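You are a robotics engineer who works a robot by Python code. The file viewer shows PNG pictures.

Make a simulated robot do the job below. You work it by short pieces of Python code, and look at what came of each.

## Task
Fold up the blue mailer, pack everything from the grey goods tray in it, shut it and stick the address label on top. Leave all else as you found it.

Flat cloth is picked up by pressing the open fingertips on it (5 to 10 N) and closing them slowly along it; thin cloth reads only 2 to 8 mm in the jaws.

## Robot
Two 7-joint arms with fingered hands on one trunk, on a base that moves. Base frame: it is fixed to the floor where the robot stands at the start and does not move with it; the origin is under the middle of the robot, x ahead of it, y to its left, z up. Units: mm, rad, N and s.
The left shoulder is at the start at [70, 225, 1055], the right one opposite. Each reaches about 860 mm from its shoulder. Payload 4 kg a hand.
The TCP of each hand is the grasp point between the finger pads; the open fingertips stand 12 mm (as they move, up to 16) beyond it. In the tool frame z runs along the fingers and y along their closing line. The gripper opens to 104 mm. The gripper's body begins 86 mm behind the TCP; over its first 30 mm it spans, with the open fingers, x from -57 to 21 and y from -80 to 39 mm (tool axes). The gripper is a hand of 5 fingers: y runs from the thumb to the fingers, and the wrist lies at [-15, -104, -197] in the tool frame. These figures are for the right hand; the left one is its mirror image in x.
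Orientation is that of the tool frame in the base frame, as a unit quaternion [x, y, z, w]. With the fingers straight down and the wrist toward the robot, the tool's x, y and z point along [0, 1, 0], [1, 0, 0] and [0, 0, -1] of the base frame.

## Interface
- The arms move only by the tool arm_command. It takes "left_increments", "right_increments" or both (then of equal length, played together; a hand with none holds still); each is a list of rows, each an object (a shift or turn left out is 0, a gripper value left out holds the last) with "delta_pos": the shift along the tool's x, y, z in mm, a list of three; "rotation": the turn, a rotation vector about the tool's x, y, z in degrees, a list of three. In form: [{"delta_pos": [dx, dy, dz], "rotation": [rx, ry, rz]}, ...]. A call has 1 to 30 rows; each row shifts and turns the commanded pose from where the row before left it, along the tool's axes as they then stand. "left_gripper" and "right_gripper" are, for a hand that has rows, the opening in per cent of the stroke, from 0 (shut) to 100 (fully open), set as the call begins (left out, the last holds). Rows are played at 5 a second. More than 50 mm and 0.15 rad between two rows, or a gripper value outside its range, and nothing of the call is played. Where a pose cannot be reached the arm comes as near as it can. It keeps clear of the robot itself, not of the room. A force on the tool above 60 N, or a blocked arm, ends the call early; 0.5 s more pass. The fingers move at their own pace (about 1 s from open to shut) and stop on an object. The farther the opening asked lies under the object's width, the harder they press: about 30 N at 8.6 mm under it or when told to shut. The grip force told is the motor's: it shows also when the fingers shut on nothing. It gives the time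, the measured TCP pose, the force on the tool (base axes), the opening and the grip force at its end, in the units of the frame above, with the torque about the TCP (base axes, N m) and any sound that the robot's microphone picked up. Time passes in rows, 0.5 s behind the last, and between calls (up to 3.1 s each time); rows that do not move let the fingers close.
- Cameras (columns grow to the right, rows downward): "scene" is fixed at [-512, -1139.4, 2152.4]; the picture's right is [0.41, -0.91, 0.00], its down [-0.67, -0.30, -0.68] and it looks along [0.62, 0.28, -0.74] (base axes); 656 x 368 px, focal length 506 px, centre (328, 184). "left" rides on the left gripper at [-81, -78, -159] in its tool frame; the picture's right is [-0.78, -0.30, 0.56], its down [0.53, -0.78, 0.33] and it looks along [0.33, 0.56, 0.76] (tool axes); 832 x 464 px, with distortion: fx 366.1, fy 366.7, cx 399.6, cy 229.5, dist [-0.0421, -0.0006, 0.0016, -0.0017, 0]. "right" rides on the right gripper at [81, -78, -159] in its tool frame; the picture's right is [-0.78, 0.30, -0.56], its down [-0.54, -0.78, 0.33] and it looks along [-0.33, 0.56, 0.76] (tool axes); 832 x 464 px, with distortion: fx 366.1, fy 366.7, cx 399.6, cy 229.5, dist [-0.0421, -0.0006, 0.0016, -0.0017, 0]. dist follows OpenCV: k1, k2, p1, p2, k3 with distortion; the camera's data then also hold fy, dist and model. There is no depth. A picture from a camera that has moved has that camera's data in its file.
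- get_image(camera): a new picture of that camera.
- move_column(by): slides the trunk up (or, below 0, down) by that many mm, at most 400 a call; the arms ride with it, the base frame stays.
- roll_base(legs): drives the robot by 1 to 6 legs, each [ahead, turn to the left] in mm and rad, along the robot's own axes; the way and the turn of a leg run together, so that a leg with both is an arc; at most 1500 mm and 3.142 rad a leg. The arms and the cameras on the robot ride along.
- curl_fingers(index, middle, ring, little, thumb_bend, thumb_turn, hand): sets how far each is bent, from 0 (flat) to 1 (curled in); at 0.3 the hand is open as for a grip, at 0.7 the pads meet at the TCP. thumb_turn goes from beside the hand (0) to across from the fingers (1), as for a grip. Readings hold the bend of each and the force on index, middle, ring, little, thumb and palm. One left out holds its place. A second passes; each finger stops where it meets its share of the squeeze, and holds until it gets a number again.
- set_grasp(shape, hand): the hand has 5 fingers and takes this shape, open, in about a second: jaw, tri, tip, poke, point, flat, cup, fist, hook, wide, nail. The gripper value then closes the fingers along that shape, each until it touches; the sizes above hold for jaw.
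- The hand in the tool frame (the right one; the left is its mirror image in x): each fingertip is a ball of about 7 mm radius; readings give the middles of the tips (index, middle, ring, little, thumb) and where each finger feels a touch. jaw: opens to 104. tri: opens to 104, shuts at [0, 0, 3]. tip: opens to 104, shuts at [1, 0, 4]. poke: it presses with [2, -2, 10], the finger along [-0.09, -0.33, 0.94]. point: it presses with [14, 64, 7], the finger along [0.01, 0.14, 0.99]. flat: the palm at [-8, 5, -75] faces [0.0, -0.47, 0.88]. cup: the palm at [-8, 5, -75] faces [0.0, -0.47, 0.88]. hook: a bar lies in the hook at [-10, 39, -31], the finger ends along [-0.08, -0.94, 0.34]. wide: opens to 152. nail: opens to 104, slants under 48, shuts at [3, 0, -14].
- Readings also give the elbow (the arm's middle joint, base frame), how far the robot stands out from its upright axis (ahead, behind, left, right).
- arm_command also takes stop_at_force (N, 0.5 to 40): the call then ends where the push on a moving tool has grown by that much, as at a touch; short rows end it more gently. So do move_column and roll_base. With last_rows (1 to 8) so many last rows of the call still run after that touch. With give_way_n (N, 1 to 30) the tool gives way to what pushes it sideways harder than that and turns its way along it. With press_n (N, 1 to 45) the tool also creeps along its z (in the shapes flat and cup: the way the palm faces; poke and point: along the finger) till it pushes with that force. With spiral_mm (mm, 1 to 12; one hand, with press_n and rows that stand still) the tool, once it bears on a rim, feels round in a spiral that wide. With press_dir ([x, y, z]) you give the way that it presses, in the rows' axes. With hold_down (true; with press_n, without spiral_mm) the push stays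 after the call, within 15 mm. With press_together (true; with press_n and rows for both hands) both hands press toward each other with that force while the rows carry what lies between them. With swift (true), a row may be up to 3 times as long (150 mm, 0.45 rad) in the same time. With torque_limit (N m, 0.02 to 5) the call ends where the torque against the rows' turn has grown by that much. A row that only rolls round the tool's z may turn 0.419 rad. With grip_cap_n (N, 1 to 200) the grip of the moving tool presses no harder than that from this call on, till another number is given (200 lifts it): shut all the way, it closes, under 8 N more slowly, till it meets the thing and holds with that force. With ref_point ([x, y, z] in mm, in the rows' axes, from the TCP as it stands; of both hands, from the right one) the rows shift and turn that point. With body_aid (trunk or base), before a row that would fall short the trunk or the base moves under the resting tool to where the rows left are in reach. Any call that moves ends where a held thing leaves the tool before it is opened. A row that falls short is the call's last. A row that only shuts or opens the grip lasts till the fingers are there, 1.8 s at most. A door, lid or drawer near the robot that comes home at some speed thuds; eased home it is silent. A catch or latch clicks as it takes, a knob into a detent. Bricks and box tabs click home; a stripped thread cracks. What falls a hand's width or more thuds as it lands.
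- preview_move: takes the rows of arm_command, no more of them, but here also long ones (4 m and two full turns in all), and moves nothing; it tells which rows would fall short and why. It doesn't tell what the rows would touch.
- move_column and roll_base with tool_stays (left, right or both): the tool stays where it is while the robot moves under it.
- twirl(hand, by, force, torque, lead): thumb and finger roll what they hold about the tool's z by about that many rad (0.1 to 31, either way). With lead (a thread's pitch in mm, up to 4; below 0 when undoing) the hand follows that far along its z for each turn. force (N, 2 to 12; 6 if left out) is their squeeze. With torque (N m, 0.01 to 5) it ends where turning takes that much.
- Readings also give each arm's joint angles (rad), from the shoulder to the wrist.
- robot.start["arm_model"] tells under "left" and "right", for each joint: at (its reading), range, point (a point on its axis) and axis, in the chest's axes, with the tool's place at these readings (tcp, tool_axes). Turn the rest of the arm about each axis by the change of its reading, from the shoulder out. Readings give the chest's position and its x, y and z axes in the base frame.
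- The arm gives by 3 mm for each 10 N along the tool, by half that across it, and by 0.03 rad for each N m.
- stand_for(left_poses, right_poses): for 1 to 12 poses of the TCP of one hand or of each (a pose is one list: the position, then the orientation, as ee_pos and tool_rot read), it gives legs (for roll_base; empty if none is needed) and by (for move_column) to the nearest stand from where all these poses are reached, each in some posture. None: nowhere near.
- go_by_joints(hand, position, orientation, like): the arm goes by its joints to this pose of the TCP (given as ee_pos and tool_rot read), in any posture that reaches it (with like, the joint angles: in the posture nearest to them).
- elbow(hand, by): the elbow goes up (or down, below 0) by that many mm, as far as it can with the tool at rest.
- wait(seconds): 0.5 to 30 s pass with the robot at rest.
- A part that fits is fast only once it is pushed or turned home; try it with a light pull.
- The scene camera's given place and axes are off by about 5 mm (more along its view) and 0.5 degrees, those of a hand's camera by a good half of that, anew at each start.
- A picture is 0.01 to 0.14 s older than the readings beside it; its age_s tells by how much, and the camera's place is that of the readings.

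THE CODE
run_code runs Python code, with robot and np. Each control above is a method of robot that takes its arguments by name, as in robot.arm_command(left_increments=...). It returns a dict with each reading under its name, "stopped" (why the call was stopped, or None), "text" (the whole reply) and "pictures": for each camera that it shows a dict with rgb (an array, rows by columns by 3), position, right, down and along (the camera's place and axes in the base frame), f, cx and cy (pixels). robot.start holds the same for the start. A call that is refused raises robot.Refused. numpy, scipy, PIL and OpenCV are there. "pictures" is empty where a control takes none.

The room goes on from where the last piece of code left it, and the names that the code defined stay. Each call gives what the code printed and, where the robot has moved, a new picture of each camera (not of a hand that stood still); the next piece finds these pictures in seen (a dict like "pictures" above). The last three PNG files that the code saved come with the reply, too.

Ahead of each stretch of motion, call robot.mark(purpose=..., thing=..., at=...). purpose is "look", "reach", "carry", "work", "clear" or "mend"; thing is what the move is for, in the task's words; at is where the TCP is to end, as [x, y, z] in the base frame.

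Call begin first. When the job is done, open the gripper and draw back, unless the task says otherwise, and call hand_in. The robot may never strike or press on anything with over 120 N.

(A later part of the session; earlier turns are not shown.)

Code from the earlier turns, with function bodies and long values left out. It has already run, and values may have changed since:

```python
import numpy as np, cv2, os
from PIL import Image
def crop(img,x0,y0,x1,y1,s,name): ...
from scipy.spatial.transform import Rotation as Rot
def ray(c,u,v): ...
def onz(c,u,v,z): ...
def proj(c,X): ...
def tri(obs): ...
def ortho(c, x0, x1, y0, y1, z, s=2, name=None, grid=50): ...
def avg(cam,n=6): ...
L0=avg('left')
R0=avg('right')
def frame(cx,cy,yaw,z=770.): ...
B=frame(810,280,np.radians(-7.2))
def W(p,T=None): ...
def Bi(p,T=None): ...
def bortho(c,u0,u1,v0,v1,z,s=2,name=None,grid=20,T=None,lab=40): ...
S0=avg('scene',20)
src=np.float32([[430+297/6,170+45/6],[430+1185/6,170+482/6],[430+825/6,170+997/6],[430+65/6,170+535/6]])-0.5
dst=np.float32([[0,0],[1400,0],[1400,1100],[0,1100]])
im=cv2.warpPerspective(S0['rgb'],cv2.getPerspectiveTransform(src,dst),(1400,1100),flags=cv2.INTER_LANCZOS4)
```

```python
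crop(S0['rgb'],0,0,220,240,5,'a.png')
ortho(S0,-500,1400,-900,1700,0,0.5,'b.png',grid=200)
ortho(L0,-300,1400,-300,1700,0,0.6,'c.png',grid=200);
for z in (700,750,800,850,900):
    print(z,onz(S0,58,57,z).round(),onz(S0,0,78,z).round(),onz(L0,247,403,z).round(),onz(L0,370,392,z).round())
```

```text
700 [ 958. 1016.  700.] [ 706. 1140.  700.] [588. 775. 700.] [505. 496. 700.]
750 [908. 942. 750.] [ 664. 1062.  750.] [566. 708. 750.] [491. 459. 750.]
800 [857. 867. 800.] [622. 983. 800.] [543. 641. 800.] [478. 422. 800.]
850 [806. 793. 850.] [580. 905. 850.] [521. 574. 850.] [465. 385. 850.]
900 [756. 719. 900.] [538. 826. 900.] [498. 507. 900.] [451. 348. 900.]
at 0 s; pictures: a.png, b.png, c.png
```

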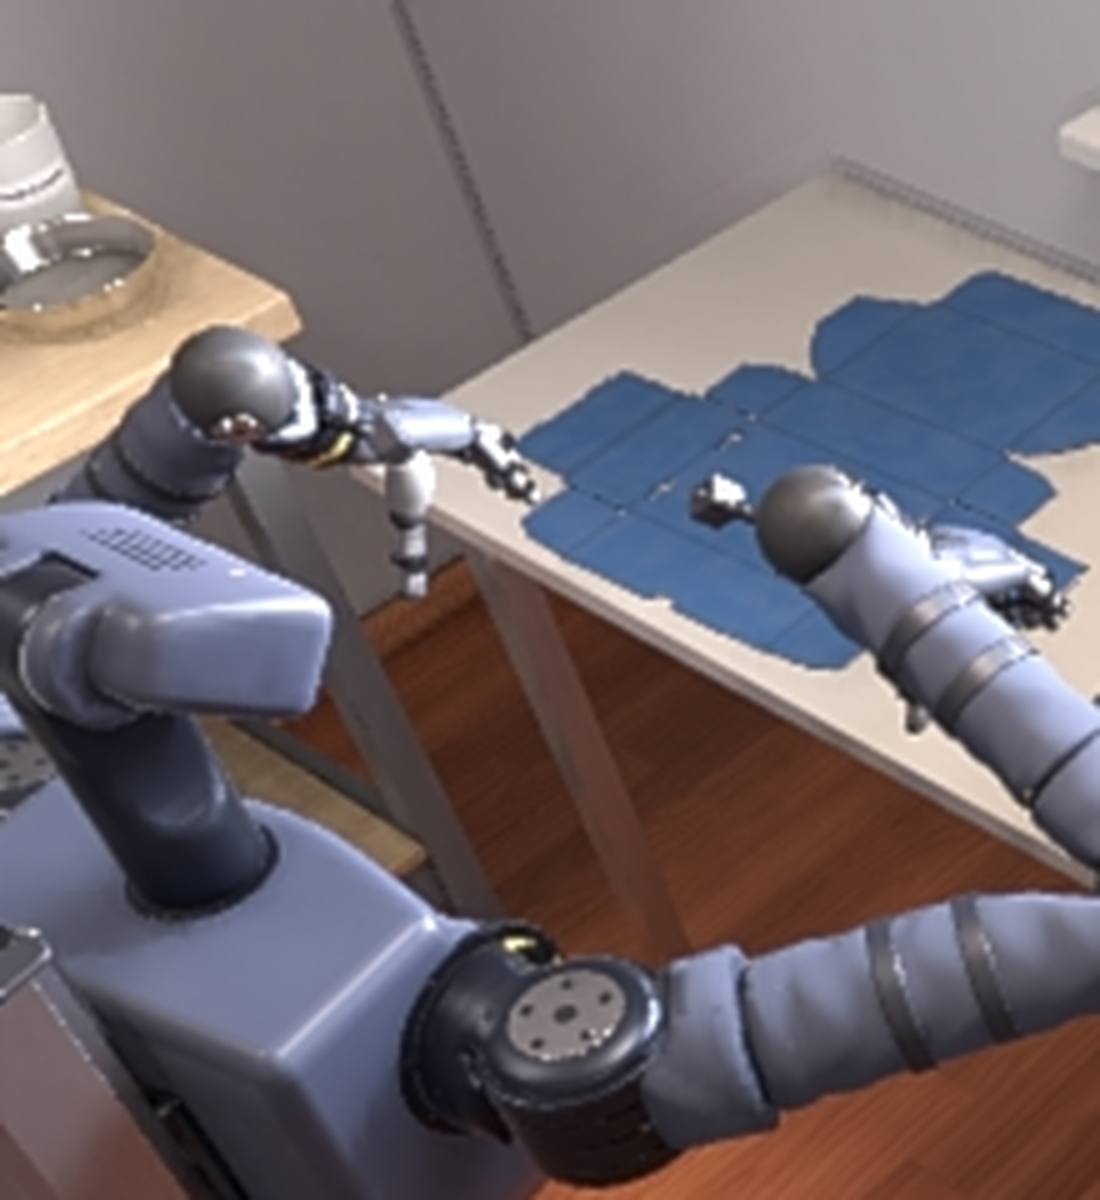

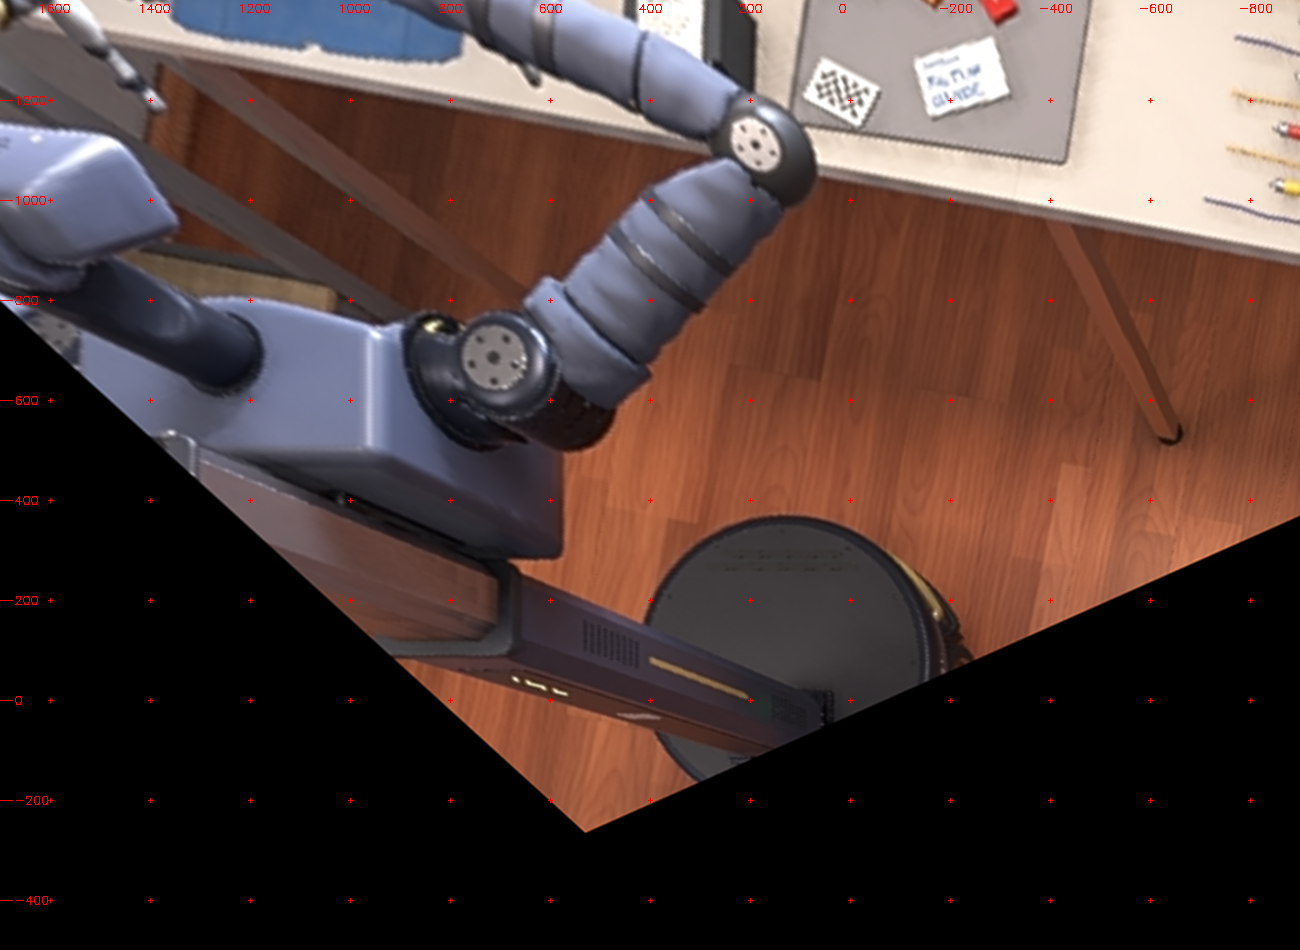

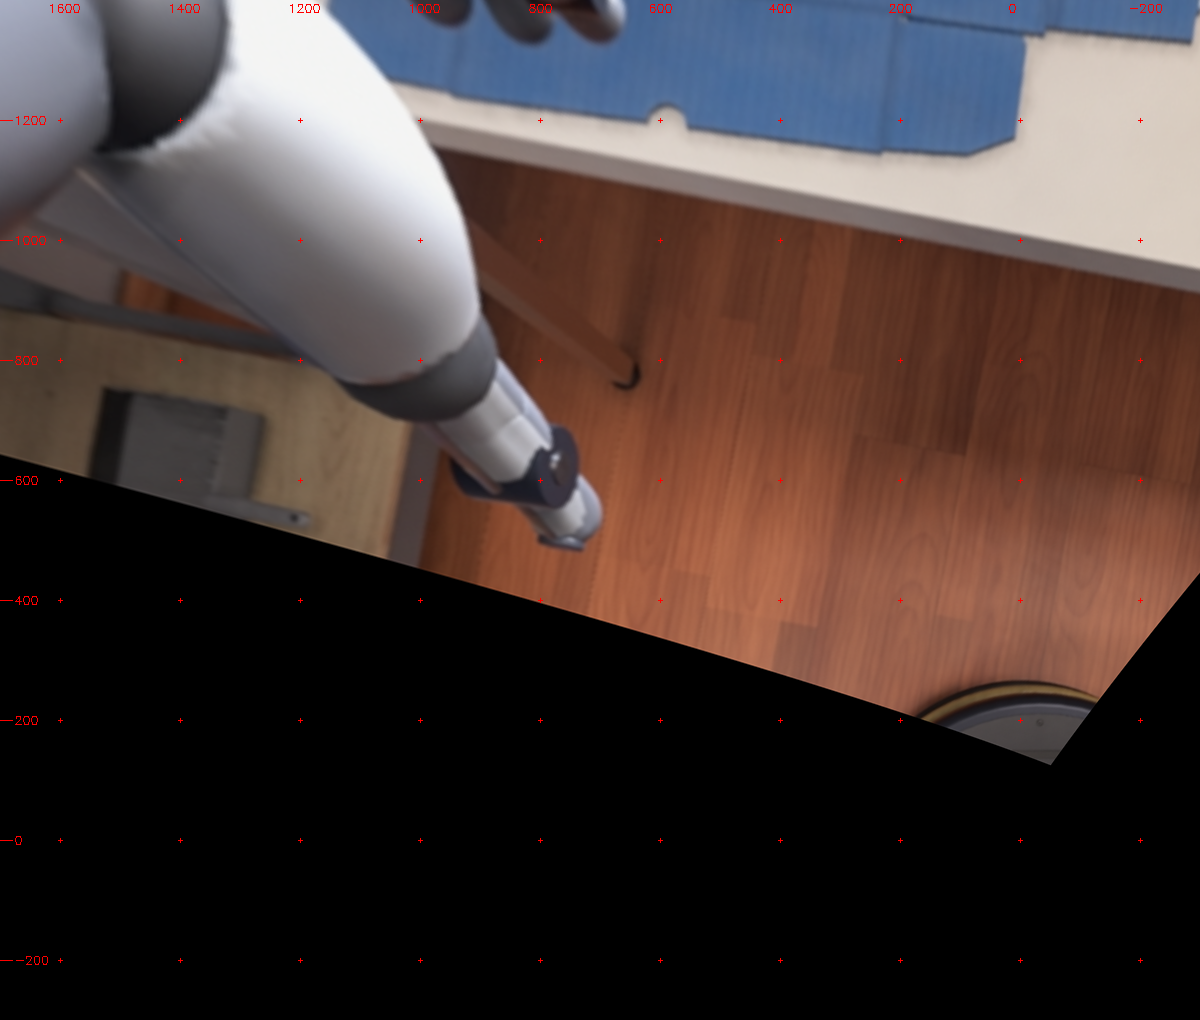

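```python
from scipy.optimize import least_squares
from scipy.interpolate import CubicSpline, PchipInterpolator
B=frame(810.5,281.5,np.radians(-7.7))
AM=robot.start['arm_model']
def fk(h,q,full=False):
    m=AM[h];R=np.eye(3);t=np.zeros(3);pts=[]
    for i in range(7):
        a=np.array(m['axis'][i]);p=np.array(m['point'][i]);pts.append(R@p+t)
        Ri=Rot.from_rotvec(a/np.linalg.norm(a)*(q[i]-m['at'][i])).as_matrix()
        t=R@(p-Ri@p)+t;R=R@Ri
    P=R@np.array(m['tcp'])+t;Rt=R@np.array(m['tool_axes']).T
    return (P,Rt,np.array(pts)) if full else (P,Rt)
def ik(h,P,R,chest,q0=None,w=0.02):
    # chest=(x,y,z,heading)
    Rc=Rot.from_euler('z',chest[3]).as_matrix();Pl=Rc.T@(P-np.array(chest[:3]));Rl=Rc.T@R
    m=AM[h];lo,hi=np.array(m['range']).T
    q0=np.clip(np.array(m['at'] if q0 is None else q0),lo+1e-3,hi-1e-3);mid=(lo+hi)/2
    def f(q):
        p,r=fk(h,q)
        return np.r_[(p-Pl)/100,Rot.from_matrix(r@Rl.T).as_rotvec(),w*((q-mid)/(hi-lo)*2)**3]
    s=least_squares(f,q0,bounds=(lo,hi),max_nfev=60)
    p,r,pts=fk(h,s.x,True)
    return s.x,np.linalg.norm(s.fun[:3])*100,np.degrees(np.linalg.norm(s.fun[3:6])),pts@Rc.T+np.array(chest[:3])
R_down=np.array([[1,0,0],[0,1,0],[0,0,-1.]]);R_down[:,0]=np.cross(R_down[:,1],R_down[:,2])
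def ori(psi=0,pitch=0,roll=0):
    # in box frame. psi: heading of tool y (left +); pitch: fingers tip toward +y; roll about heading
    return Rot.from_euler('z',psi,degrees=True).as_matrix()@Rot.from_euler('y',roll,degrees=True).as_matrix()@Rot.from_euler('x',pitch,degrees=True).as_matrix()@R_down
def WP(p,R): return W(p),B[:3,:3]@R
print(Rot.from_matrix(WP([0,0,0],ori())[1]).as_quat())
tests=[('left',[-50,0,12],ori(-90)),('left',[-50,0,12],ori(-90,0,25)),('left',[-50,0,12],ori(-90,0,-25)),('right',[50,-145,12],ori(0,10)),('right',[50,-145,12],ori(20,10)),
('right',[280,0,12],ori(90,10)),('right',[180,130,12],ori(90,10)),('right',[180,230,12],ori(90,10)),('right',[180,130,12],ori(-90,-35)),('right',[290,0,12],ori(-90,-35)),('right',[100,0,160],ori(90)),('right',[110,0,30],ori(90)),('left',[-280,0,12],ori(-90,10)),('right',[0,50,300],ori(0,30))]
for dv,zc in((-470,1100),(-470,1200),(-430,1150)):
    c=W([30,dv,0]);ch=(c[0],c[1],zc,np.radians(-7.7));print('stand',np.round(ch,2))
    for h,p,R in tests:
        q,e1,e2,pts=ik(h,*WP(p,R),ch)
        print(h,p,'err %.0f %.0f'%(e1,e2),q.round(2),'elbow',pts[3].round())
```

```text
[0.75298944 0.6580326  0.         0.        ]
stand [ 3.4072e+02  3.1474e+02  1.1000e+03 -1.3000e-01]
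left [-50, 0, 12] err 0 0 [ 1.01  0.72 -1.2   1.78  1.55 -1.11 -0.69] elbow [689. 700. 968.]
left [-50, 0, 12] err 0 0 [ 0.8   0.82 -1.11  2.08  1.02 -0.93 -0.6 ] elbow [647. 731. 940.]
left [-50, 0, 12] err 0 0 [ 1.08  0.56 -1.24  1.38  1.91 -1.38 -0.75] elbow [718. 651. 970.]
right [50, -145, 12] err 0 0 [ 1.37  0.16 -2.07  2.42  0.44 -1.96  2.29] elbow [ 692.    3. 1025.]
right [50, -145, 12] err 0 0 [ 0.21  0.42 -1.11  2.5  -0.23 -1.64  0.8 ] elbow [438. -44. 800.]
right [280, 0, 12] err 0 0 [ 0.66  1.01 -0.75  1.63  1.91 -1.28 -1.26] elbow [ 467. -205.  962.]
right [180, 130, 12] err 0 0 [ 1.01  0.56 -0.95  1.1   1.8  -1.32 -1.28] elbow [ 607. -111.  957.]
right [180, 230, 12] err 4 5 [ 1.32  0.15 -0.98  0.14  1.81 -1.39 -1.74] elbow [ 694.    8. 1028.]
right [180, 130, 12] err 0 0 [ 1.41  0.56 -1.6   1.34  1.44 -1.45  2.37] elbow [ 643. -112. 1052.]
right [290, 0, 12] err 0 0 [ 1.28  1.07 -1.51  1.91  1.35 -1.46  2.42] elbow [ 509. -218. 1050.]
right [100, 0, 160] err 0 0 [ 1.38  0.73 -1.24  1.84  1.79 -1.23 -0.51] elbow [ 605. -156. 1057.]
right [110, 0, 30] err 0 0 [ 1.05  0.73 -1.21  1.8   1.58 -1.12 -0.66] elbow [ 578. -153.  978.]
left [-280, 0, 12] err 0 0 [ 0.63  1.08 -0.7   1.52  1.99 -1.36 -1.41] elbow [589. 795. 974.]
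right [0, 50, 300] err 0 0 [ 2.12  0.24 -1.77  2.05  0.88 -1.57  1.87] elbow [ 649.  -15. 1265.]
stand [ 3.4072e+02  3.1474e+02  1.2000e+03 -1.3000e-01]
left [-50, 0, 12] err 0 0 [ 0.78  0.64 -1.14  1.61  1.43 -1.04 -0.86] elbow [ 663.  682. 1010.]
left [-50, 0, 12] err 0 0 [ 0.53  0.72 -1.02  1.9   0.91 -0.81 -0.8 ] elbow [606. 712. 981.]
left [-50, 0, 12] err 0 0 [ 0.92  0.46 -1.2   1.17  1.8  -1.34 -0.94] elbow [ 701.  624. 1021.]
right [50, -145, 12] err 0 0 [-0.09  0.29 -1.06  2.19 -0.65 -1.47  1.01] elbow [350.   9. 879.]
right [50, -145, 12] err 0 0 [ 0.08  0.51 -1.15  2.26 -0.36 -1.29  0.93] elbow [392. -66. 905.]
right [280, 0, 12] err 0 0 [ 0.5   0.87 -0.71  1.44  1.8  -1.24 -1.45] elbow [ 466. -176. 1012.]
right [180, 130, 12] err 0 0 [ 0.89  0.42 -0.85  0.85  1.7  -1.29 -1.51] elbow [ 607.  -72. 1016.]
right [180, 230, 12] err 9 11 [ 1.17  0.13 -1.08  0.13  1.94 -1.17 -1.87] elbow [ 680.   15. 1080.]
right [180, 130, 12] err 0 0 [ 1.12  0.48 -1.41  1.18  1.19 -1.39  2.28] elbow [ 632.  -88. 1072.]
right [290, 0, 12] err 0 0 [ 0.87  0.97 -1.27  1.77  1.11 -1.39  2.36] elbow [ 501. -198. 1075.]
right [100, 0, 160] err 0 0 [ 1.13  0.72 -1.23  1.82  1.62 -1.14 -0.6 ] elbow [ 589. -151. 1096.]
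right [110, 0, 30] err 0 0 [ 0.82  0.66 -1.15  1.65  1.45 -1.06 -0.82] elbow [ 558. -130. 1020.]
left [-280, 0, 12] err 0 0 [ 0.5   0.92 -0.66  1.32  1.87 -1.32 -1.59] elbow [ 587.  767. 1024.]
right [0, 50, 300] err 0 0 [ 1.83  0.22 -1.84  2.1   0.58 -1.68  1.95] elbow [ 687.  -11. 1279.]
stand [ 3.8036e+02  3.0938e+02  1.1500e+03 -1.3000e-01]
left [-50, 0, 12] err 0 0 [ 0.84  0.75 -1.18  1.86  1.42 -1.05 -0.67] elbow [701. 707. 987.]
left [-50, 0, 12] err 0 0 [ 0.57  0.82 -1.05  2.13  0.85 -0.89 -0.6 ] elbow [646. 732. 955.]
left [-50, 0, 12] err 0 0 [ 0.94  0.6  -1.23  1.48  1.82 -1.3  -0.75] elbow [733. 662. 989.]
right [50, -145, 12] err 0 0 [-0.3   0.18 -1.02  2.36 -0.82 -1.49  0.8 ] elbow [326.  48. 834.]
right [50, -145, 12] err 0 0 [-0.    0.47 -1.17  2.44 -0.44 -1.46  0.83] elbow [409. -57. 848.]
right [280, 0, 12] err 0 0 [ 0.47  1.06 -0.73  1.7   1.9  -1.16 -1.34] elbow [ 473. -214. 1004.]
right [180, 130, 12] err 0 0 [ 0.91  0.65 -1.03  1.24  1.84 -1.18 -1.29] elbow [ 615. -137.  991.]
right [180, 230, 12] err 0 0 [ 1.14  0.21 -0.77  0.34  1.62 -1.42 -1.69] elbow [ 711.  -19. 1029.]
right [180, 130, 12] err 0 0 [ 1.23  0.62 -1.51  1.48  1.29 -1.44  2.45] elbow [ 659. -132. 1059.]
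right [290, 0, 12] err 0 0 [ 0.97  1.11 -1.33  2.    1.19 -1.43  2.46] elbow [ 518. -226. 1061.]
right [100, 0, 160] err 0 0 [ 1.24  0.79 -1.25  2.    1.67 -1.15 -0.45] elbow [ 622. -174. 1077.]
right [110, 0, 30] err 0 0 [ 0.89  0.77 -1.19  1.89  1.45 -1.06 -0.64] elbow [ 588. -163.  997.]
left [-280, 0, 12] err 0 0 [ 0.36  1.08 -0.54  1.59  1.93 -1.3  -1.47] elbow [ 592.  797. 1002.]
right [0, 50, 300] err 0 0 [ 2.11  0.17 -1.86  2.19  0.85 -1.64  2.09] elbow [ 697.    2. 1314.]
at 0 s; pictures: none, as the robot has not moved
```

```python
from scipy.optimize import fsolve
def simlegs(p,legs):
    x,y,h=p
    for a,t in legs:
        if abs(t)<1e-6: x+=a*np.cos(h);y+=a*np.sin(h)
        else:
            r=a/t;x+=r*(np.sin(h+t)-np.sin(h));y-=r*(np.cos(h+t)-np.cos(h));h+=t
    return np.array([x,y,h])
goal=np.array([355,305,np.radians(-7.7)])
mk=lambda v:[[110,v[0]],[v[1],0],[110,goal[2]-v[0]]]
v=fsolve(lambda v:simlegs([0,0,0],mk(v))[:2]-goal[:2],[0.8,250]);legs=[[float(a),float(b)] for a,b in mk(v)];print(legs)
LAST={}
def note(r,keys=('ee_pos','ft_force','width','finger forces'),hands=('left','right')):
    global LAST
    LAST=r
    print('t',r['time'],'stopped:',r['stopped'])
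    for h in hands:
        print('  ',h,'box',Bi(r[h+'_ee_pos']).round(1),'F',(np.array(r[h+'_ft_force'])@B[:3,:3]).round(1),'w',r[h+'_width'],'ff',r[h+'_finger forces'])
    for l in r['text'].split('\n'):
        if not (l.startswith(('left_','right_','time','trunk','robot x','stands','chest'))): print('   >',l)
    return r
robot.mark(purpose='reach',thing='blue mailer',at=[842,476,1115])
r=note(robot.move_column(by=110))
r=note(robot.roll_base(legs=legs));print(r['text'])
```

```text
[[110.0, 0.9261141065403176], [271.6725614817057, 0.0], [110.0, -1.060504458943881]]
t 1.9 stopped: None
   left box [  93.1 -341.4  343.8] F [ 0.4 -0.5 -0.5] w 104.0 ff [0.1, 0.0, 0.1, 0.1, 0.1, 0.0]
   right box [ 513.8 -271.3  361.8] F [-0.2 -0.2 -0.7] w 103.2 ff [0.1, 0.0, 0.1, 0.0, 0.0, 0.0]
t 9.2 stopped: None
   left box [-204.     0.6  344.1] F [-0.7  0.  -0.5] w 104.0 ff [0.1, 0.0, 0.0, 0.1, 0.1, 0.0]
   right box [223.2  18.9 362.2] F [ 0.5 -0.9 -0.2] w 103.2 ff [0.0, 0.1, 0.0, 0.0, 0.0, 0.1]
time: 9.2
left_ee_pos: [838.4, 483.6, 1114.1]
left_tool_rot: [0.75, 0.661, 0.0, 0.0]
left_ft_force: [0.1, 0.7, -0.5]
left_wrist_torque: [-0.02, -0.01, -0.02]
left_width: 104.0
left_finger_force: 0.1
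left_shape: jaw
left_bend: [0.3, 0.3, 0.3, 0.3, 0.3, 0.97]
left_finger forces: [0.1, 0.0, 0.0, 0.1, 0.1, 0.0]
left_fingertips: [[-5.6, 58.9, 2.4], [10.6, 59.4, 4.4], [28.5, 60.1, 0.1], [43.0, 57.7, -19.0], [-0.3, -59.5, 2.0]]
left_joint angles: [1.218, 0.866, -0.553, 2.218, 1.161, -2.012, 0.942]
left_elbow: [691.2, 739.9, 1102.3]
right_ee_pos: [799.3, 57.8, 1132.2]
right_tool_rot: [0.75, 0.661, -0.001, -0.001]
right_ft_force: [-1.0, -0.4, -0.2]
right_wrist_torque: [0.02, -0.01, -0.01]
right_width: 103.2
right_finger_force: 0.1
right_shape: jaw
right_bend: [0.3, 0.3, 0.3, 0.3, 0.3, 0.97]
right_finger forces: [0.0, 0.1, 0.0, 0.0, 0.0, 0.1]
right_fingertips: [[6.4, 58.3, 3.2], [-11.0, 58.7, 4.0], [-28.5, 59.5, 0.3], [-42.8, 56.7, -18.8], [-0.7, -59.1, 1.6]]
right_joint angles: [1.62, 0.885, -1.018, 2.143, 1.293, -1.822, 1.121]
right_elbow: [583.7, -194.9, 1183.8]
trunk travel left (down, up): [-658.0, 282.0]
robot x, y, heading: [352.2, 306.9, -0.122]
stands out: [549.0, 270.0, 548.0, 545.0]
chest position: [354.6, 308.3, 1163.0]
chest axes: [[0.9922, -0.1244, -0.0005], [0.1244, 0.9922, 0.0002], [0.0005, -0.0003, 1.0]]
at 9 s; pictures: scene, right, left
```

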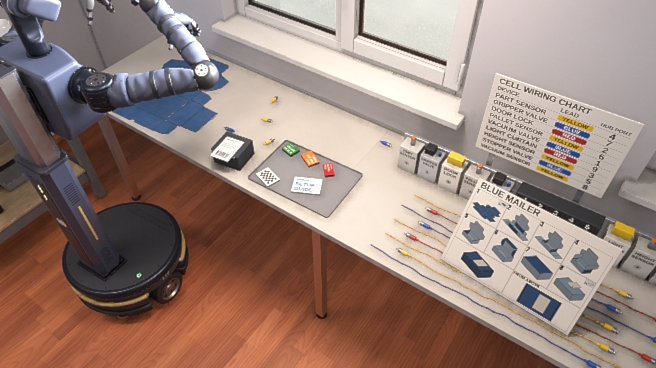

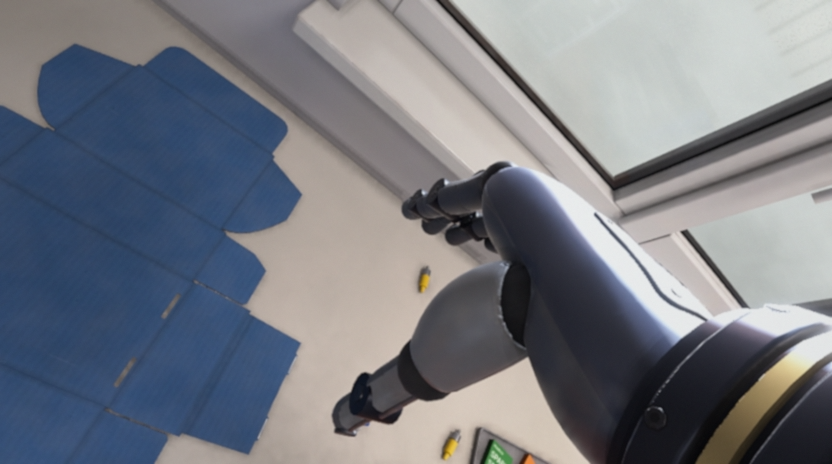

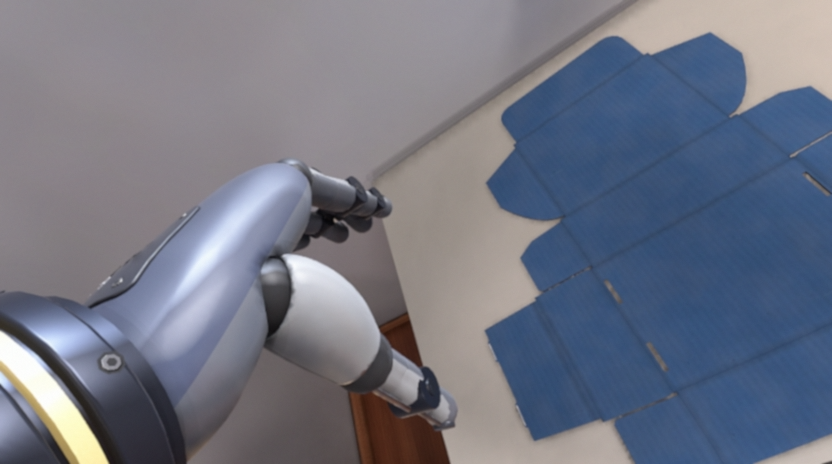

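```python
L1=avg('left',4);R1=avg('right',4);S1=avg('scene',10)
bortho(L1,-310,220,-190,410,1,2,'ol.png');bortho(R1,-180,320,-190,410,1,2,'or.png')
crop(S1['rgb'],195,120,375,225,7,'a.png')
```

```text
at 9 s; pictures: ol.png, or.png, a.png
```

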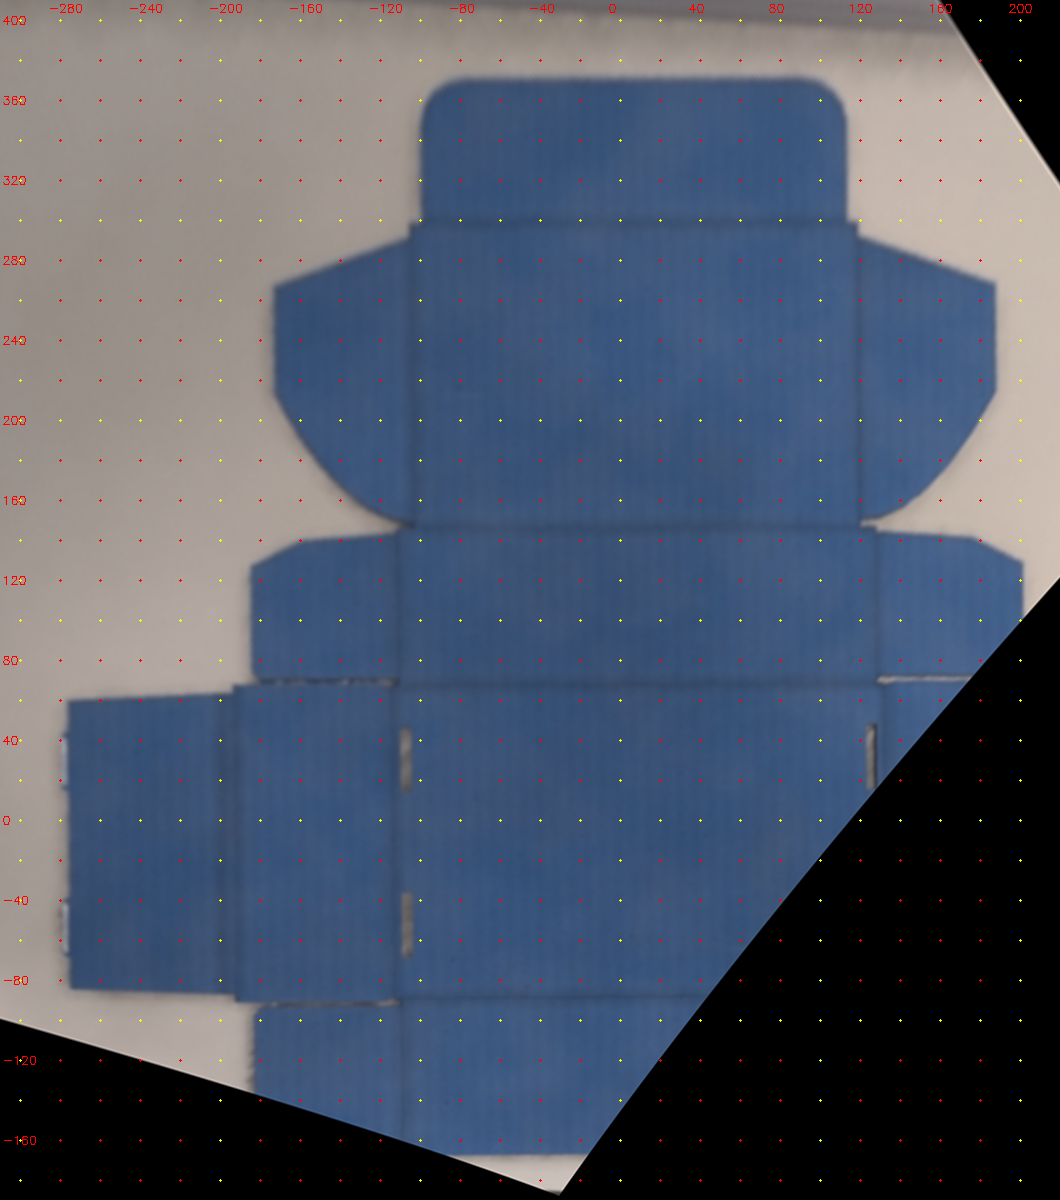

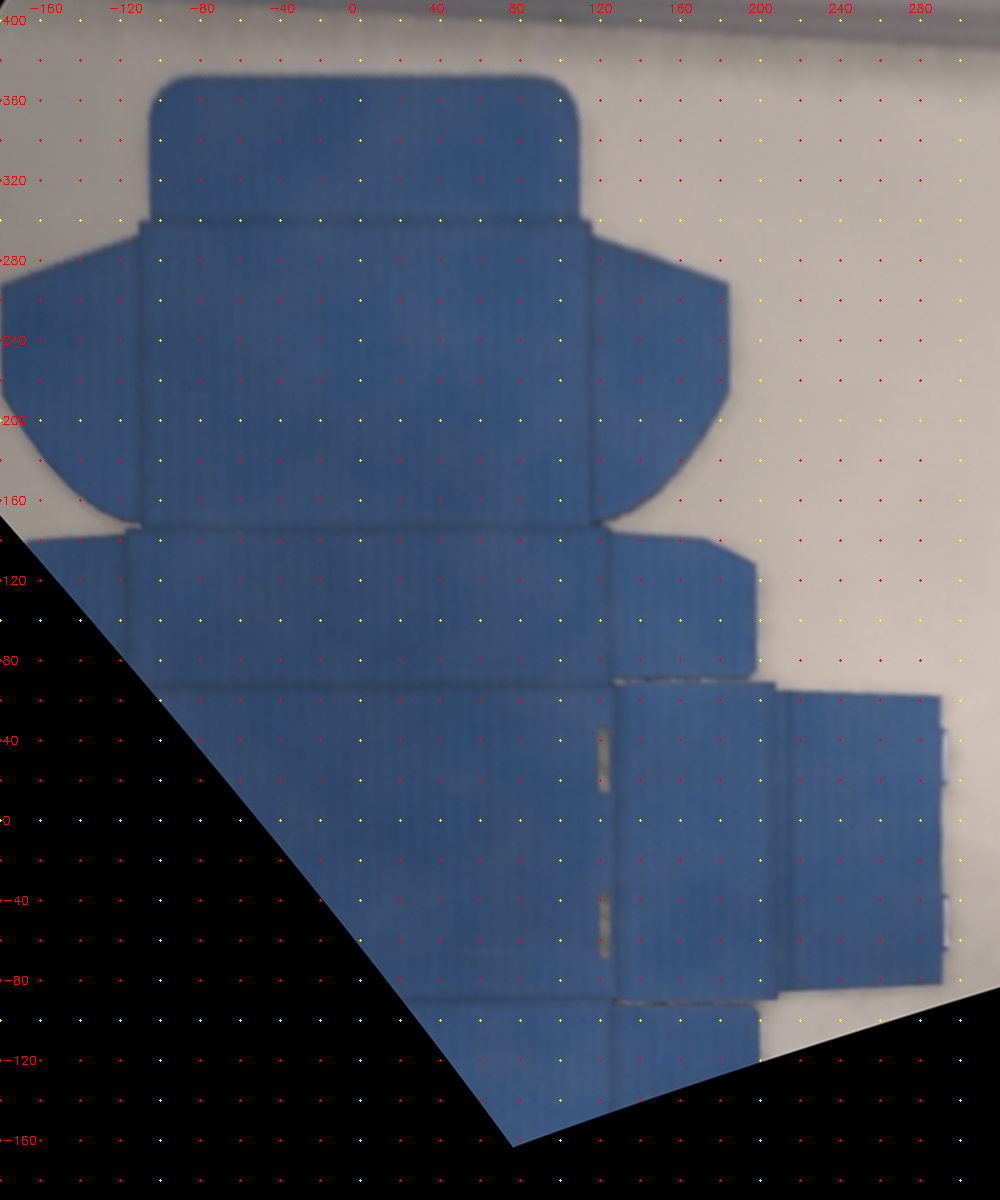

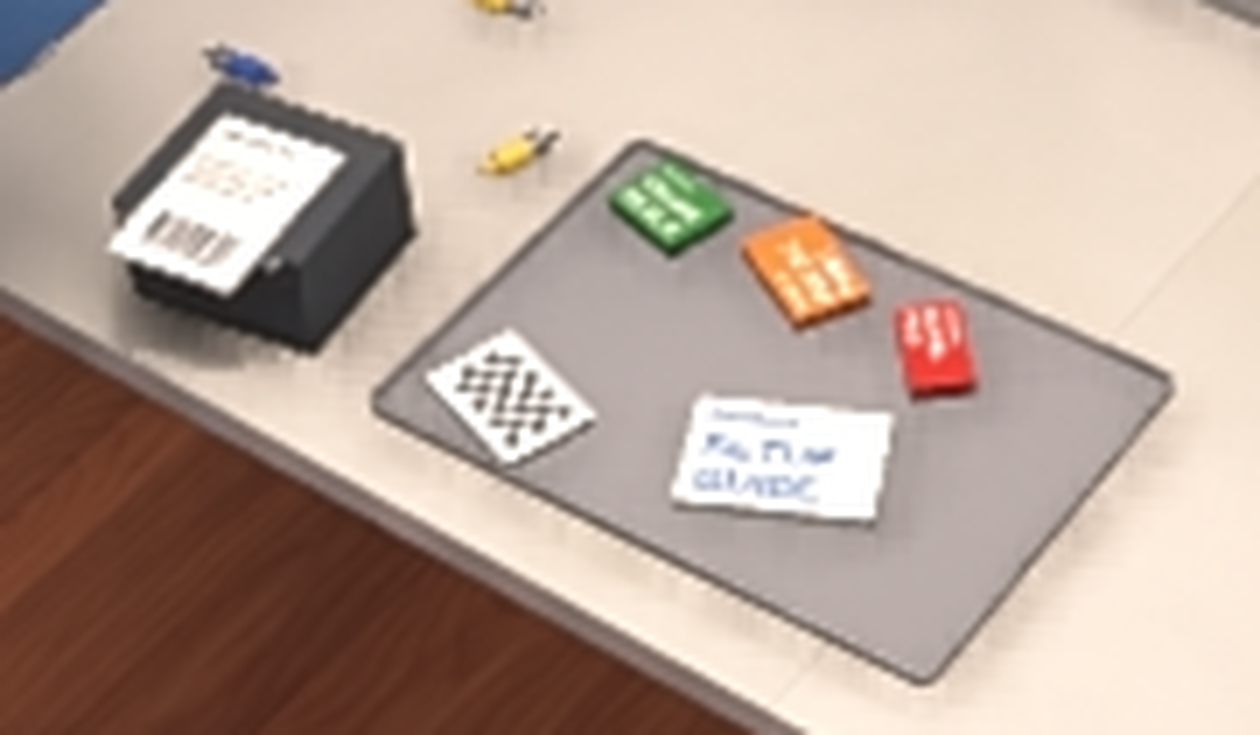

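```python
from scipy.spatial.transform import Slerp, RotationSpline
o=W([5.5,-11,0]);B=frame(o[0],o[1],np.radians(-7.6),770.)
def cur(h,r=None):
    r=r or LAST
    return Bi(r[h+'_ee_pos']),B[:3,:3].T@Rot.from_quat(r[h+'_tool_rot']).as_matrix()
def tips(h,r=None):
    r=r or LAST;p,R=cur(h,r);return np.array(r[h+'_fingertips'])@R.T+p
def dense(wps,smooth=True,N=300):
    P=np.array([w[0] for w in wps],float);Rs=Rot.from_matrix(np.array([w[1] for w in wps]))
    d=np.maximum(np.linalg.norm(np.diff(P,axis=0),axis=1),(Rs[:-1].inv()*Rs[1:]).magnitude()*300)+1e-3
    s=np.r_[0,np.cumsum(d)];t=np.linspace(0,s[-1],N);t[-1]=s[-1]
    Pd=PchipInterpolator(s,P)(t) if smooth and len(P)>2 else np.stack([np.interp(t,s,P[:,i]) for i in range(3)],1)
    return Pd,Slerp(s,Rs)(t)
def plen(wps,step,rstep,smooth=True):
    P,Rs=dense(wps,smooth)
    d=np.maximum(np.linalg.norm(np.diff(P,axis=0),axis=1)/step,(Rs[:-1].inv()*Rs[1:]).magnitude()/rstep)
    return P,Rs,np.r_[0,np.cumsum(d+1e-9)]
def sample(wps,n,step,rstep,smooth=True,ease=True):
    P,Rs,c=plen(wps,step,rstep,smooth)
    t=np.linspace(0,1,n+1)
    if ease and n>=4: t=0.7*t+0.3*(t*t*(3-2*t))
    t=np.clip(t*c[-1],0,c[-1])
    return np.stack([np.interp(t,c,P[:,i]) for i in range(3)],1),Slerp(c,Rs)(t).as_matrix()
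def torows(P,Rs):
    return [dict(delta_pos=[float(x) for x in Rs[i].T@(P[i+1]-P[i])],rotation=[float(x) for x in Rot.from_matrix(Rs[i].T@Rs[i+1]).as_rotvec(degrees=True)]) for i in range(len(P)-1)]
def plan(L=None,R=None,step=40,rstep=0.12,smooth=True,hold=0,start=None,ease=True):
    paths={h:[(start or {}).get(h) or cur(h)]+[(np.array(p,float),r) for p,r in w] for h,w in (('left',L),('right',R)) if w}
    n=max(1,int(np.ceil(max(plen(w,step,rstep,smooth)[2][-1] for w in paths.values()))))
    return {h+'_increments':torows(*sample(w,n,step,rstep,smooth,ease))+[dict(delta_pos=[0,0,0])]*hold for h,w in paths.items()}
def mark(purpose,thing,p): robot.mark(purpose=purpose,thing=thing,at=[float(round(x)) for x in W(p)])
def move(L=None,R=None,lg=None,rg=None,step=40,rstep=0.12,smooth=True,hold=0,start=None,ease=True,pre=False,**kw):
    a=plan(L,R,step,rstep,smooth,hold,start,ease);n=len(list(a.values())[0])
    if pre:
        for k in range(0,n,30):
            if k==0: print(n,'rows:',robot.preview_move(**{h:v[:30] for h,v in a.items()})['text'])
        return
    for k in range(0,n,30):
        b={h:v[k:k+30] for h,v in a.items()}
        if k==0:
            if lg is not None: b['left_gripper']=lg
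            if rg is not None: b['right_gripper']=rg
        r=note(robot.arm_command(**b,**kw))
        if r['stopped']: break
    return r
Lw=[([-55,0,70],ori(-90))];Rw=[([75,-135,70],ori(15,10))]
move(Lw,Rw,pre=True)
```

```text
14 rows: right hand would fall short: row 6, 7, 8, 9, 10, 11, 12, 13, 14 (row 6: joint 4 at its end (1 is at the shoulder); short by 11.0 mm and 0.017 rad; the last pose is in reach with the trunk moved by 50.0 mm; with body_aid the robot looks for a place from which the rows are in reach)
left fingertips at the last pose, as now bent (base frame): [[792.0, 276.0, 837.0], [809.0, 273.0, 836.0], [826.0, 269.0, 840.0], [841.0, 270.0, 859.0], [813.0, 391.0, 838.0]]
right fingertips at the last pose, as now bent (base frame): [[711.0, 235.0, 848.0], [715.0, 218.0, 847.0], [716.0, 201.0, 851.0], [713.0, 186.0, 869.0], [598.0, 214.0, 828.0]]
at 9 s; pictures: scene
```

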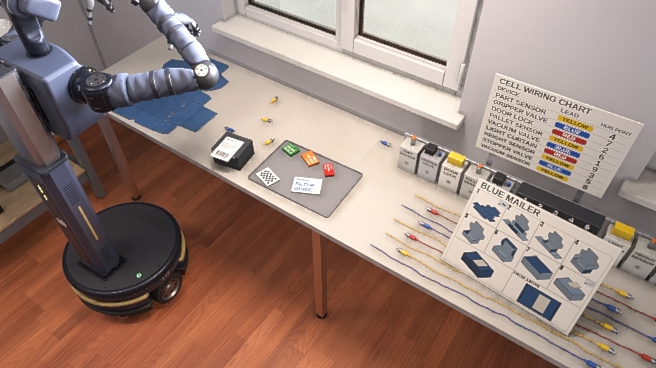

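```python
Lw=[([-90,0,170],ori(-65)),([-55,0,45],ori(-90))];Rw=[([95,-50,170],ori(5,3)),([48,-138,45],ori(8,8))]
move(Lw,Rw,pre=True)
```

```text
14 rows: right hand would fall short: row 14 (row 14: the arm would meet the robot's body; short by 4.0 mm and 0.0 rad; the last pose is in reach with the trunk moved by 50.0 mm; with body_aid the robot looks for a place from which the rows are in reach)
left fingertips at the last pose, as now bent (base frame): [[792.0, 276.0, 812.0], [809.0, 272.0, 811.0], [826.0, 269.0, 815.0], [841.0, 270.0, 834.0], [813.0, 391.0, 813.0]]
right fingertips at the last pose, as now bent (base frame): [[713.0, 255.0, 821.0], [715.0, 238.0, 820.0], [714.0, 221.0, 824.0], [710.0, 206.0, 842.0], [597.0, 248.0, 805.0]]
at 9 s; pictures: scene
```

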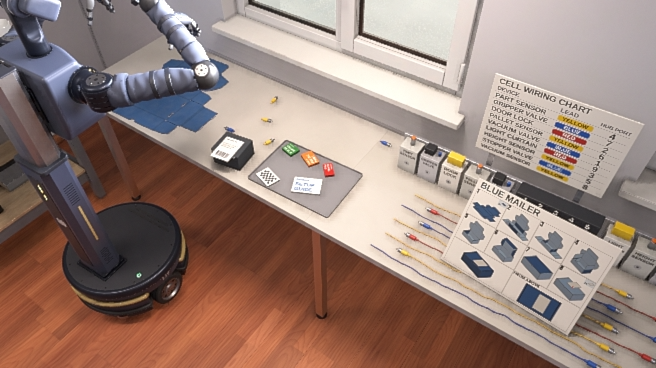

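```python
for u,psi,pt in ((70,15,8),(70,22,8),(60,30,10),(90,15,15),(90,10,10),(70,22,20)):
    Rw=[([105,-40,170],ori(psi*.6,3)),([u,-132,50],ori(psi,pt)),([u,-138,15],ori(psi,pt))]
    a=plan(Lw,Rw);print(u,psi,pt,robot.preview_move(**a)['text'].split('\n')[0][:250])
```

```text
70 15 8 right hand would fall short: row 10, 11 (row 10: joint 4 at its end (1 is at the shoulder); short by 19.0 mm and 0.017 rad; another posture of the arm reaches the last pose; with body_aid the robot looks for a place from which the rows are in reach)
70 22 8 right hand would fall short: row 10, 11 (row 10: joint 4 at its end (1 is at the shoulder); short by 28.0 mm and 0.035 rad; another posture of the arm reaches the last pose; with body_aid the robot looks for a place from which the rows are in reach)
60 30 10 right hand would fall short: row 10, 11, 12 (row 10: joint 4 at its end (1 is at the shoulder); short by 30.0 mm and 0.052 rad; another posture of the arm reaches the last pose; with body_aid the robot looks for a place from which the rows are in rea
90 15 15 right hand would fall short: row 9, 10, 11, 12 (row 9: joint 4 at its end (1 is at the shoulder); short by 12.0 mm and 0.017 rad; the last pose is in reach with the trunk moved by 50.0 mm; with body_aid the robot looks for a place from which the rows
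90 10 10 right hand would fall short: row 10, 11, 12 (row 10: joint 4 at its end (1 is at the shoulder); short by 32.0 mm and 0.035 rad; the last pose is in reach with the trunk moved by 50.0 mm; with body_aid the robot looks for a place from which the rows a
70 22 20 right hand would fall short: row 9, 10, 11, 12, 13 (row 9: joint 4 at its end (1 is at the shoulder); short by 19.0 mm and 0.035 rad; another posture of the arm reaches the last pose; with body_aid the robot looks for a place from which the rows are
at 9 s; pictures: scene
```

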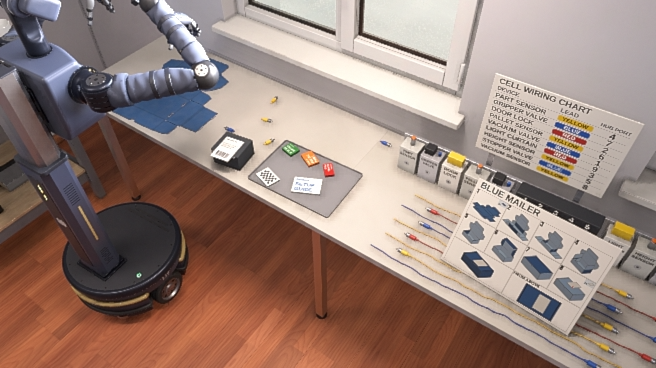

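```python
mark('reach','blue mailer',[55,-135,45])
note(robot.move_column(by=70,tool_stays='both'))
r=note(robot.set_grasp(shape='nail',hand='right'));print(r['right_fingertips'],r['right_bend'],r['right_joint angles'])
Lw=[([-90,0,170],ori(-65)),([-55,0,45],ori(-90))];Rw=[([100,-30,170],ori(6,3)),([55,-132,45],ori(10,10))]
move(Lw,Rw,pre=True)
```

```text
t 10.9 stopped: None
   left box [-209.9   12.1  343.9] F [0.2 0.1 0.1] w 104.0 ff [0.1, 0.1, 0.0, 0.0, 0.1, 0.1]
   right box [217.3  29.4 362. ] F [ 0.1  0.4 -0.5] w 103.2 ff [0.0, 0.0, 0.0, 0.1, 0.0, 0.0]
t 11.8 stopped: None
   left box [-209.8   11.8  344.4] F [ 0.  -0.9  0. ] w 104.0 ff [0.0, 0.0, 0.1, 0.0, 0.0, 0.0]
   right box [217.3  29.1 362.6] F [-0.4 -0.4 -0.9] w 103.7 ff [0.0, 0.0, 0.0, 0.0, 0.1, 0.0]
[[0.0, 57.6, 3.0], [-9.0, -3.0, -43.1], [-25.2, -7.7, -49.8], [-35.4, -8.5, -55.1], [-0.7, -59.1, 1.6]] [0.31, 0.9, 0.92, 0.92, 0.3, 0.97] [1.473, 0.944, -1.082, 2.243, 1.159, -1.71, 1.164]
14 rows: every row is in reach
left fingertips at the last pose, as now bent (base frame): [[791.0, 275.0, 812.0], [808.0, 272.0, 811.0], [825.0, 269.0, 815.0], [840.0, 270.0, 834.0], [813.0, 390.0, 813.0]]
right fingertips at the last pose, as now bent (base frame): [[718.0, 243.0, 823.0], [650.0, 231.0, 857.0], [645.0, 215.0, 863.0], [643.0, 204.0, 869.0], [603.0, 239.0, 803.0]]
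at 12 s; pictures: scene
```

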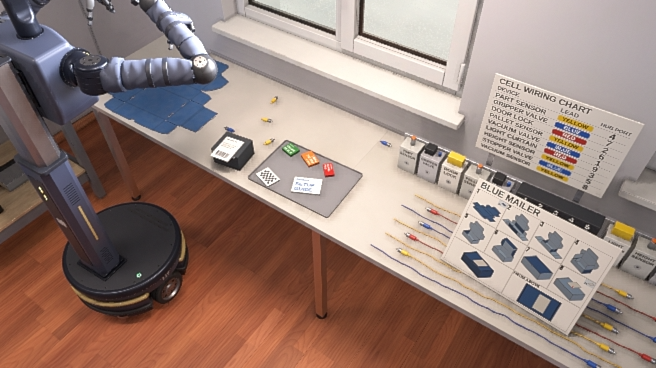

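```python
r=move(Lw,Rw,lg=60,rg=40)
print(r['right_fingertips'],r['right_bend'],r['left_fingertips'])
print(tips('right').round(1),tips('left').round(1))
```

```text
t 15.1 stopped: None
   left box [-54.5  -0.2  44.5] F [ 0.6 -0.3  0. ] w 61.4 ff [0.0, 0.1, 0.0, 0.0, 0.1, 0.0]
   right box [  54.9 -134.    44.8] F [-0.1  0.8  0.2] w 41.5 ff [0.1, 0.1, 0.0, 0.0, 0.0, 0.1]
   > left joints allow a turn about the tool's z of: [2.618, -2.618]
   > right joints allow a turn about the tool's z of: [1.222, -1.745]
[[0.8, 26.6, -14.1], [-9.0, -3.9, -46.7], [-25.3, -7.2, -55.4], [-35.6, -7.4, -61.8], [2.3, -28.7, -14.1]] [0.64, 0.93, 0.95, 0.96, 0.42, 1.0] [[-6.1, 38.9, 3.8], [10.9, 38.3, 4.1], [26.5, 38.8, -0.1], [40.6, 37.3, -10.8], [0.5, -38.6, 3.3]]
[[  50.1 -110.7   63.3]
 [  66.1 -144.2   90.1]
 [  83.  -146.1   98. ]
 [  93.4 -145.6  104.2]
 [  58.  -164.6   53.7]] [[-15.7  -6.5  40.6]
 [-16.2  10.5  40.3]
 [-15.6  26.1  44.5]
 [-17.   40.2  55.1]
 [-93.1   0.5  41.3]]
at 15 s; pictures: scene, right, left
```

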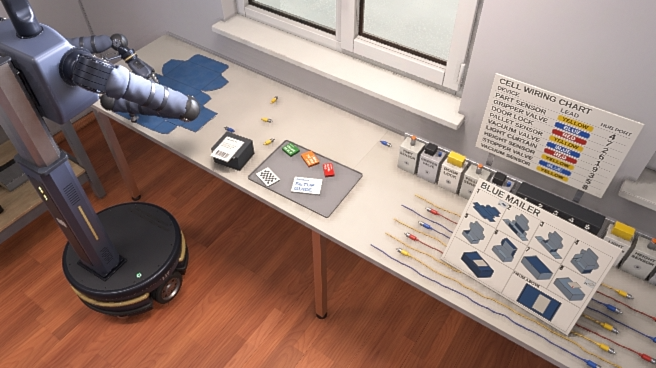

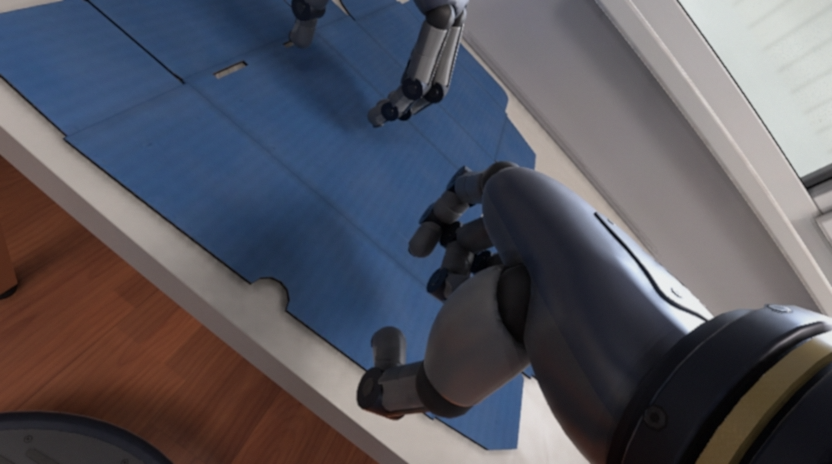

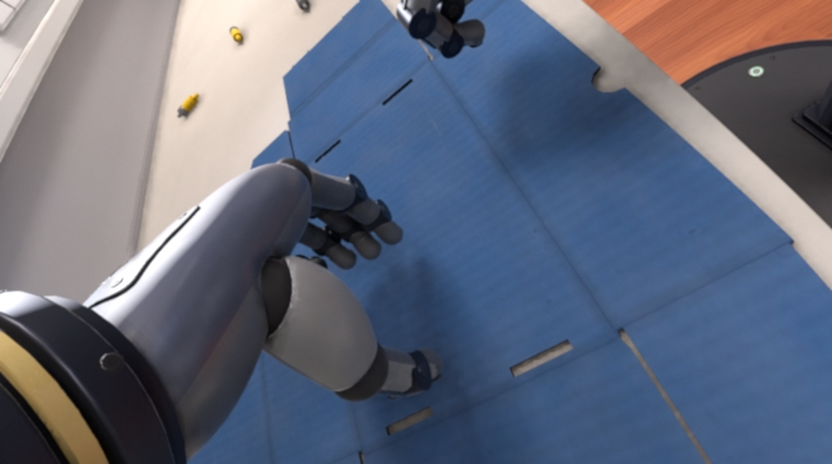

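```python
L2=avg('left',6);R2=avg('right',6)
def gam(im,g=0.6): return (255*(im/255.)**g).astype(np.uint8)
im=gam(R2['rgb']).copy()
crop(im,320,150,520,440,4,'a.png')
print(proj(R2,W(tips('right'))),proj(R2,W(tips('left'))),proj(L2,W(tips('right'))))
a=bortho(L2,-200,200,-200,100,1,2.5);b=bortho(R2,-200,200,-200,100,1,2.5)
Image.fromarray(a).save('ol.png');Image.fromarray(b).save('or.png')
```

```text
[[419.10216668 250.34453882]
 [462.71607639 297.61342981]
 [502.85657214 318.68592699]
 [531.03276425 327.83310721]
 [383.52884103 348.2839317 ]] [[376.17142865 117.19421316]
 [383.56580005 108.83093971]
 [393.97233838  98.91088434]
 [406.18669278  82.7838609 ]
 [300.34137037  38.16473871]] [[ 482.18773172   31.30430138]
 [ 503.16049461  -67.63308399]
 [ 485.27176149  -94.17987328]
 [ 470.90458374 -109.97261826]
 [ 564.75936135  -29.22661189]]
at 15 s; pictures: a.png, ol.png, or.png
```

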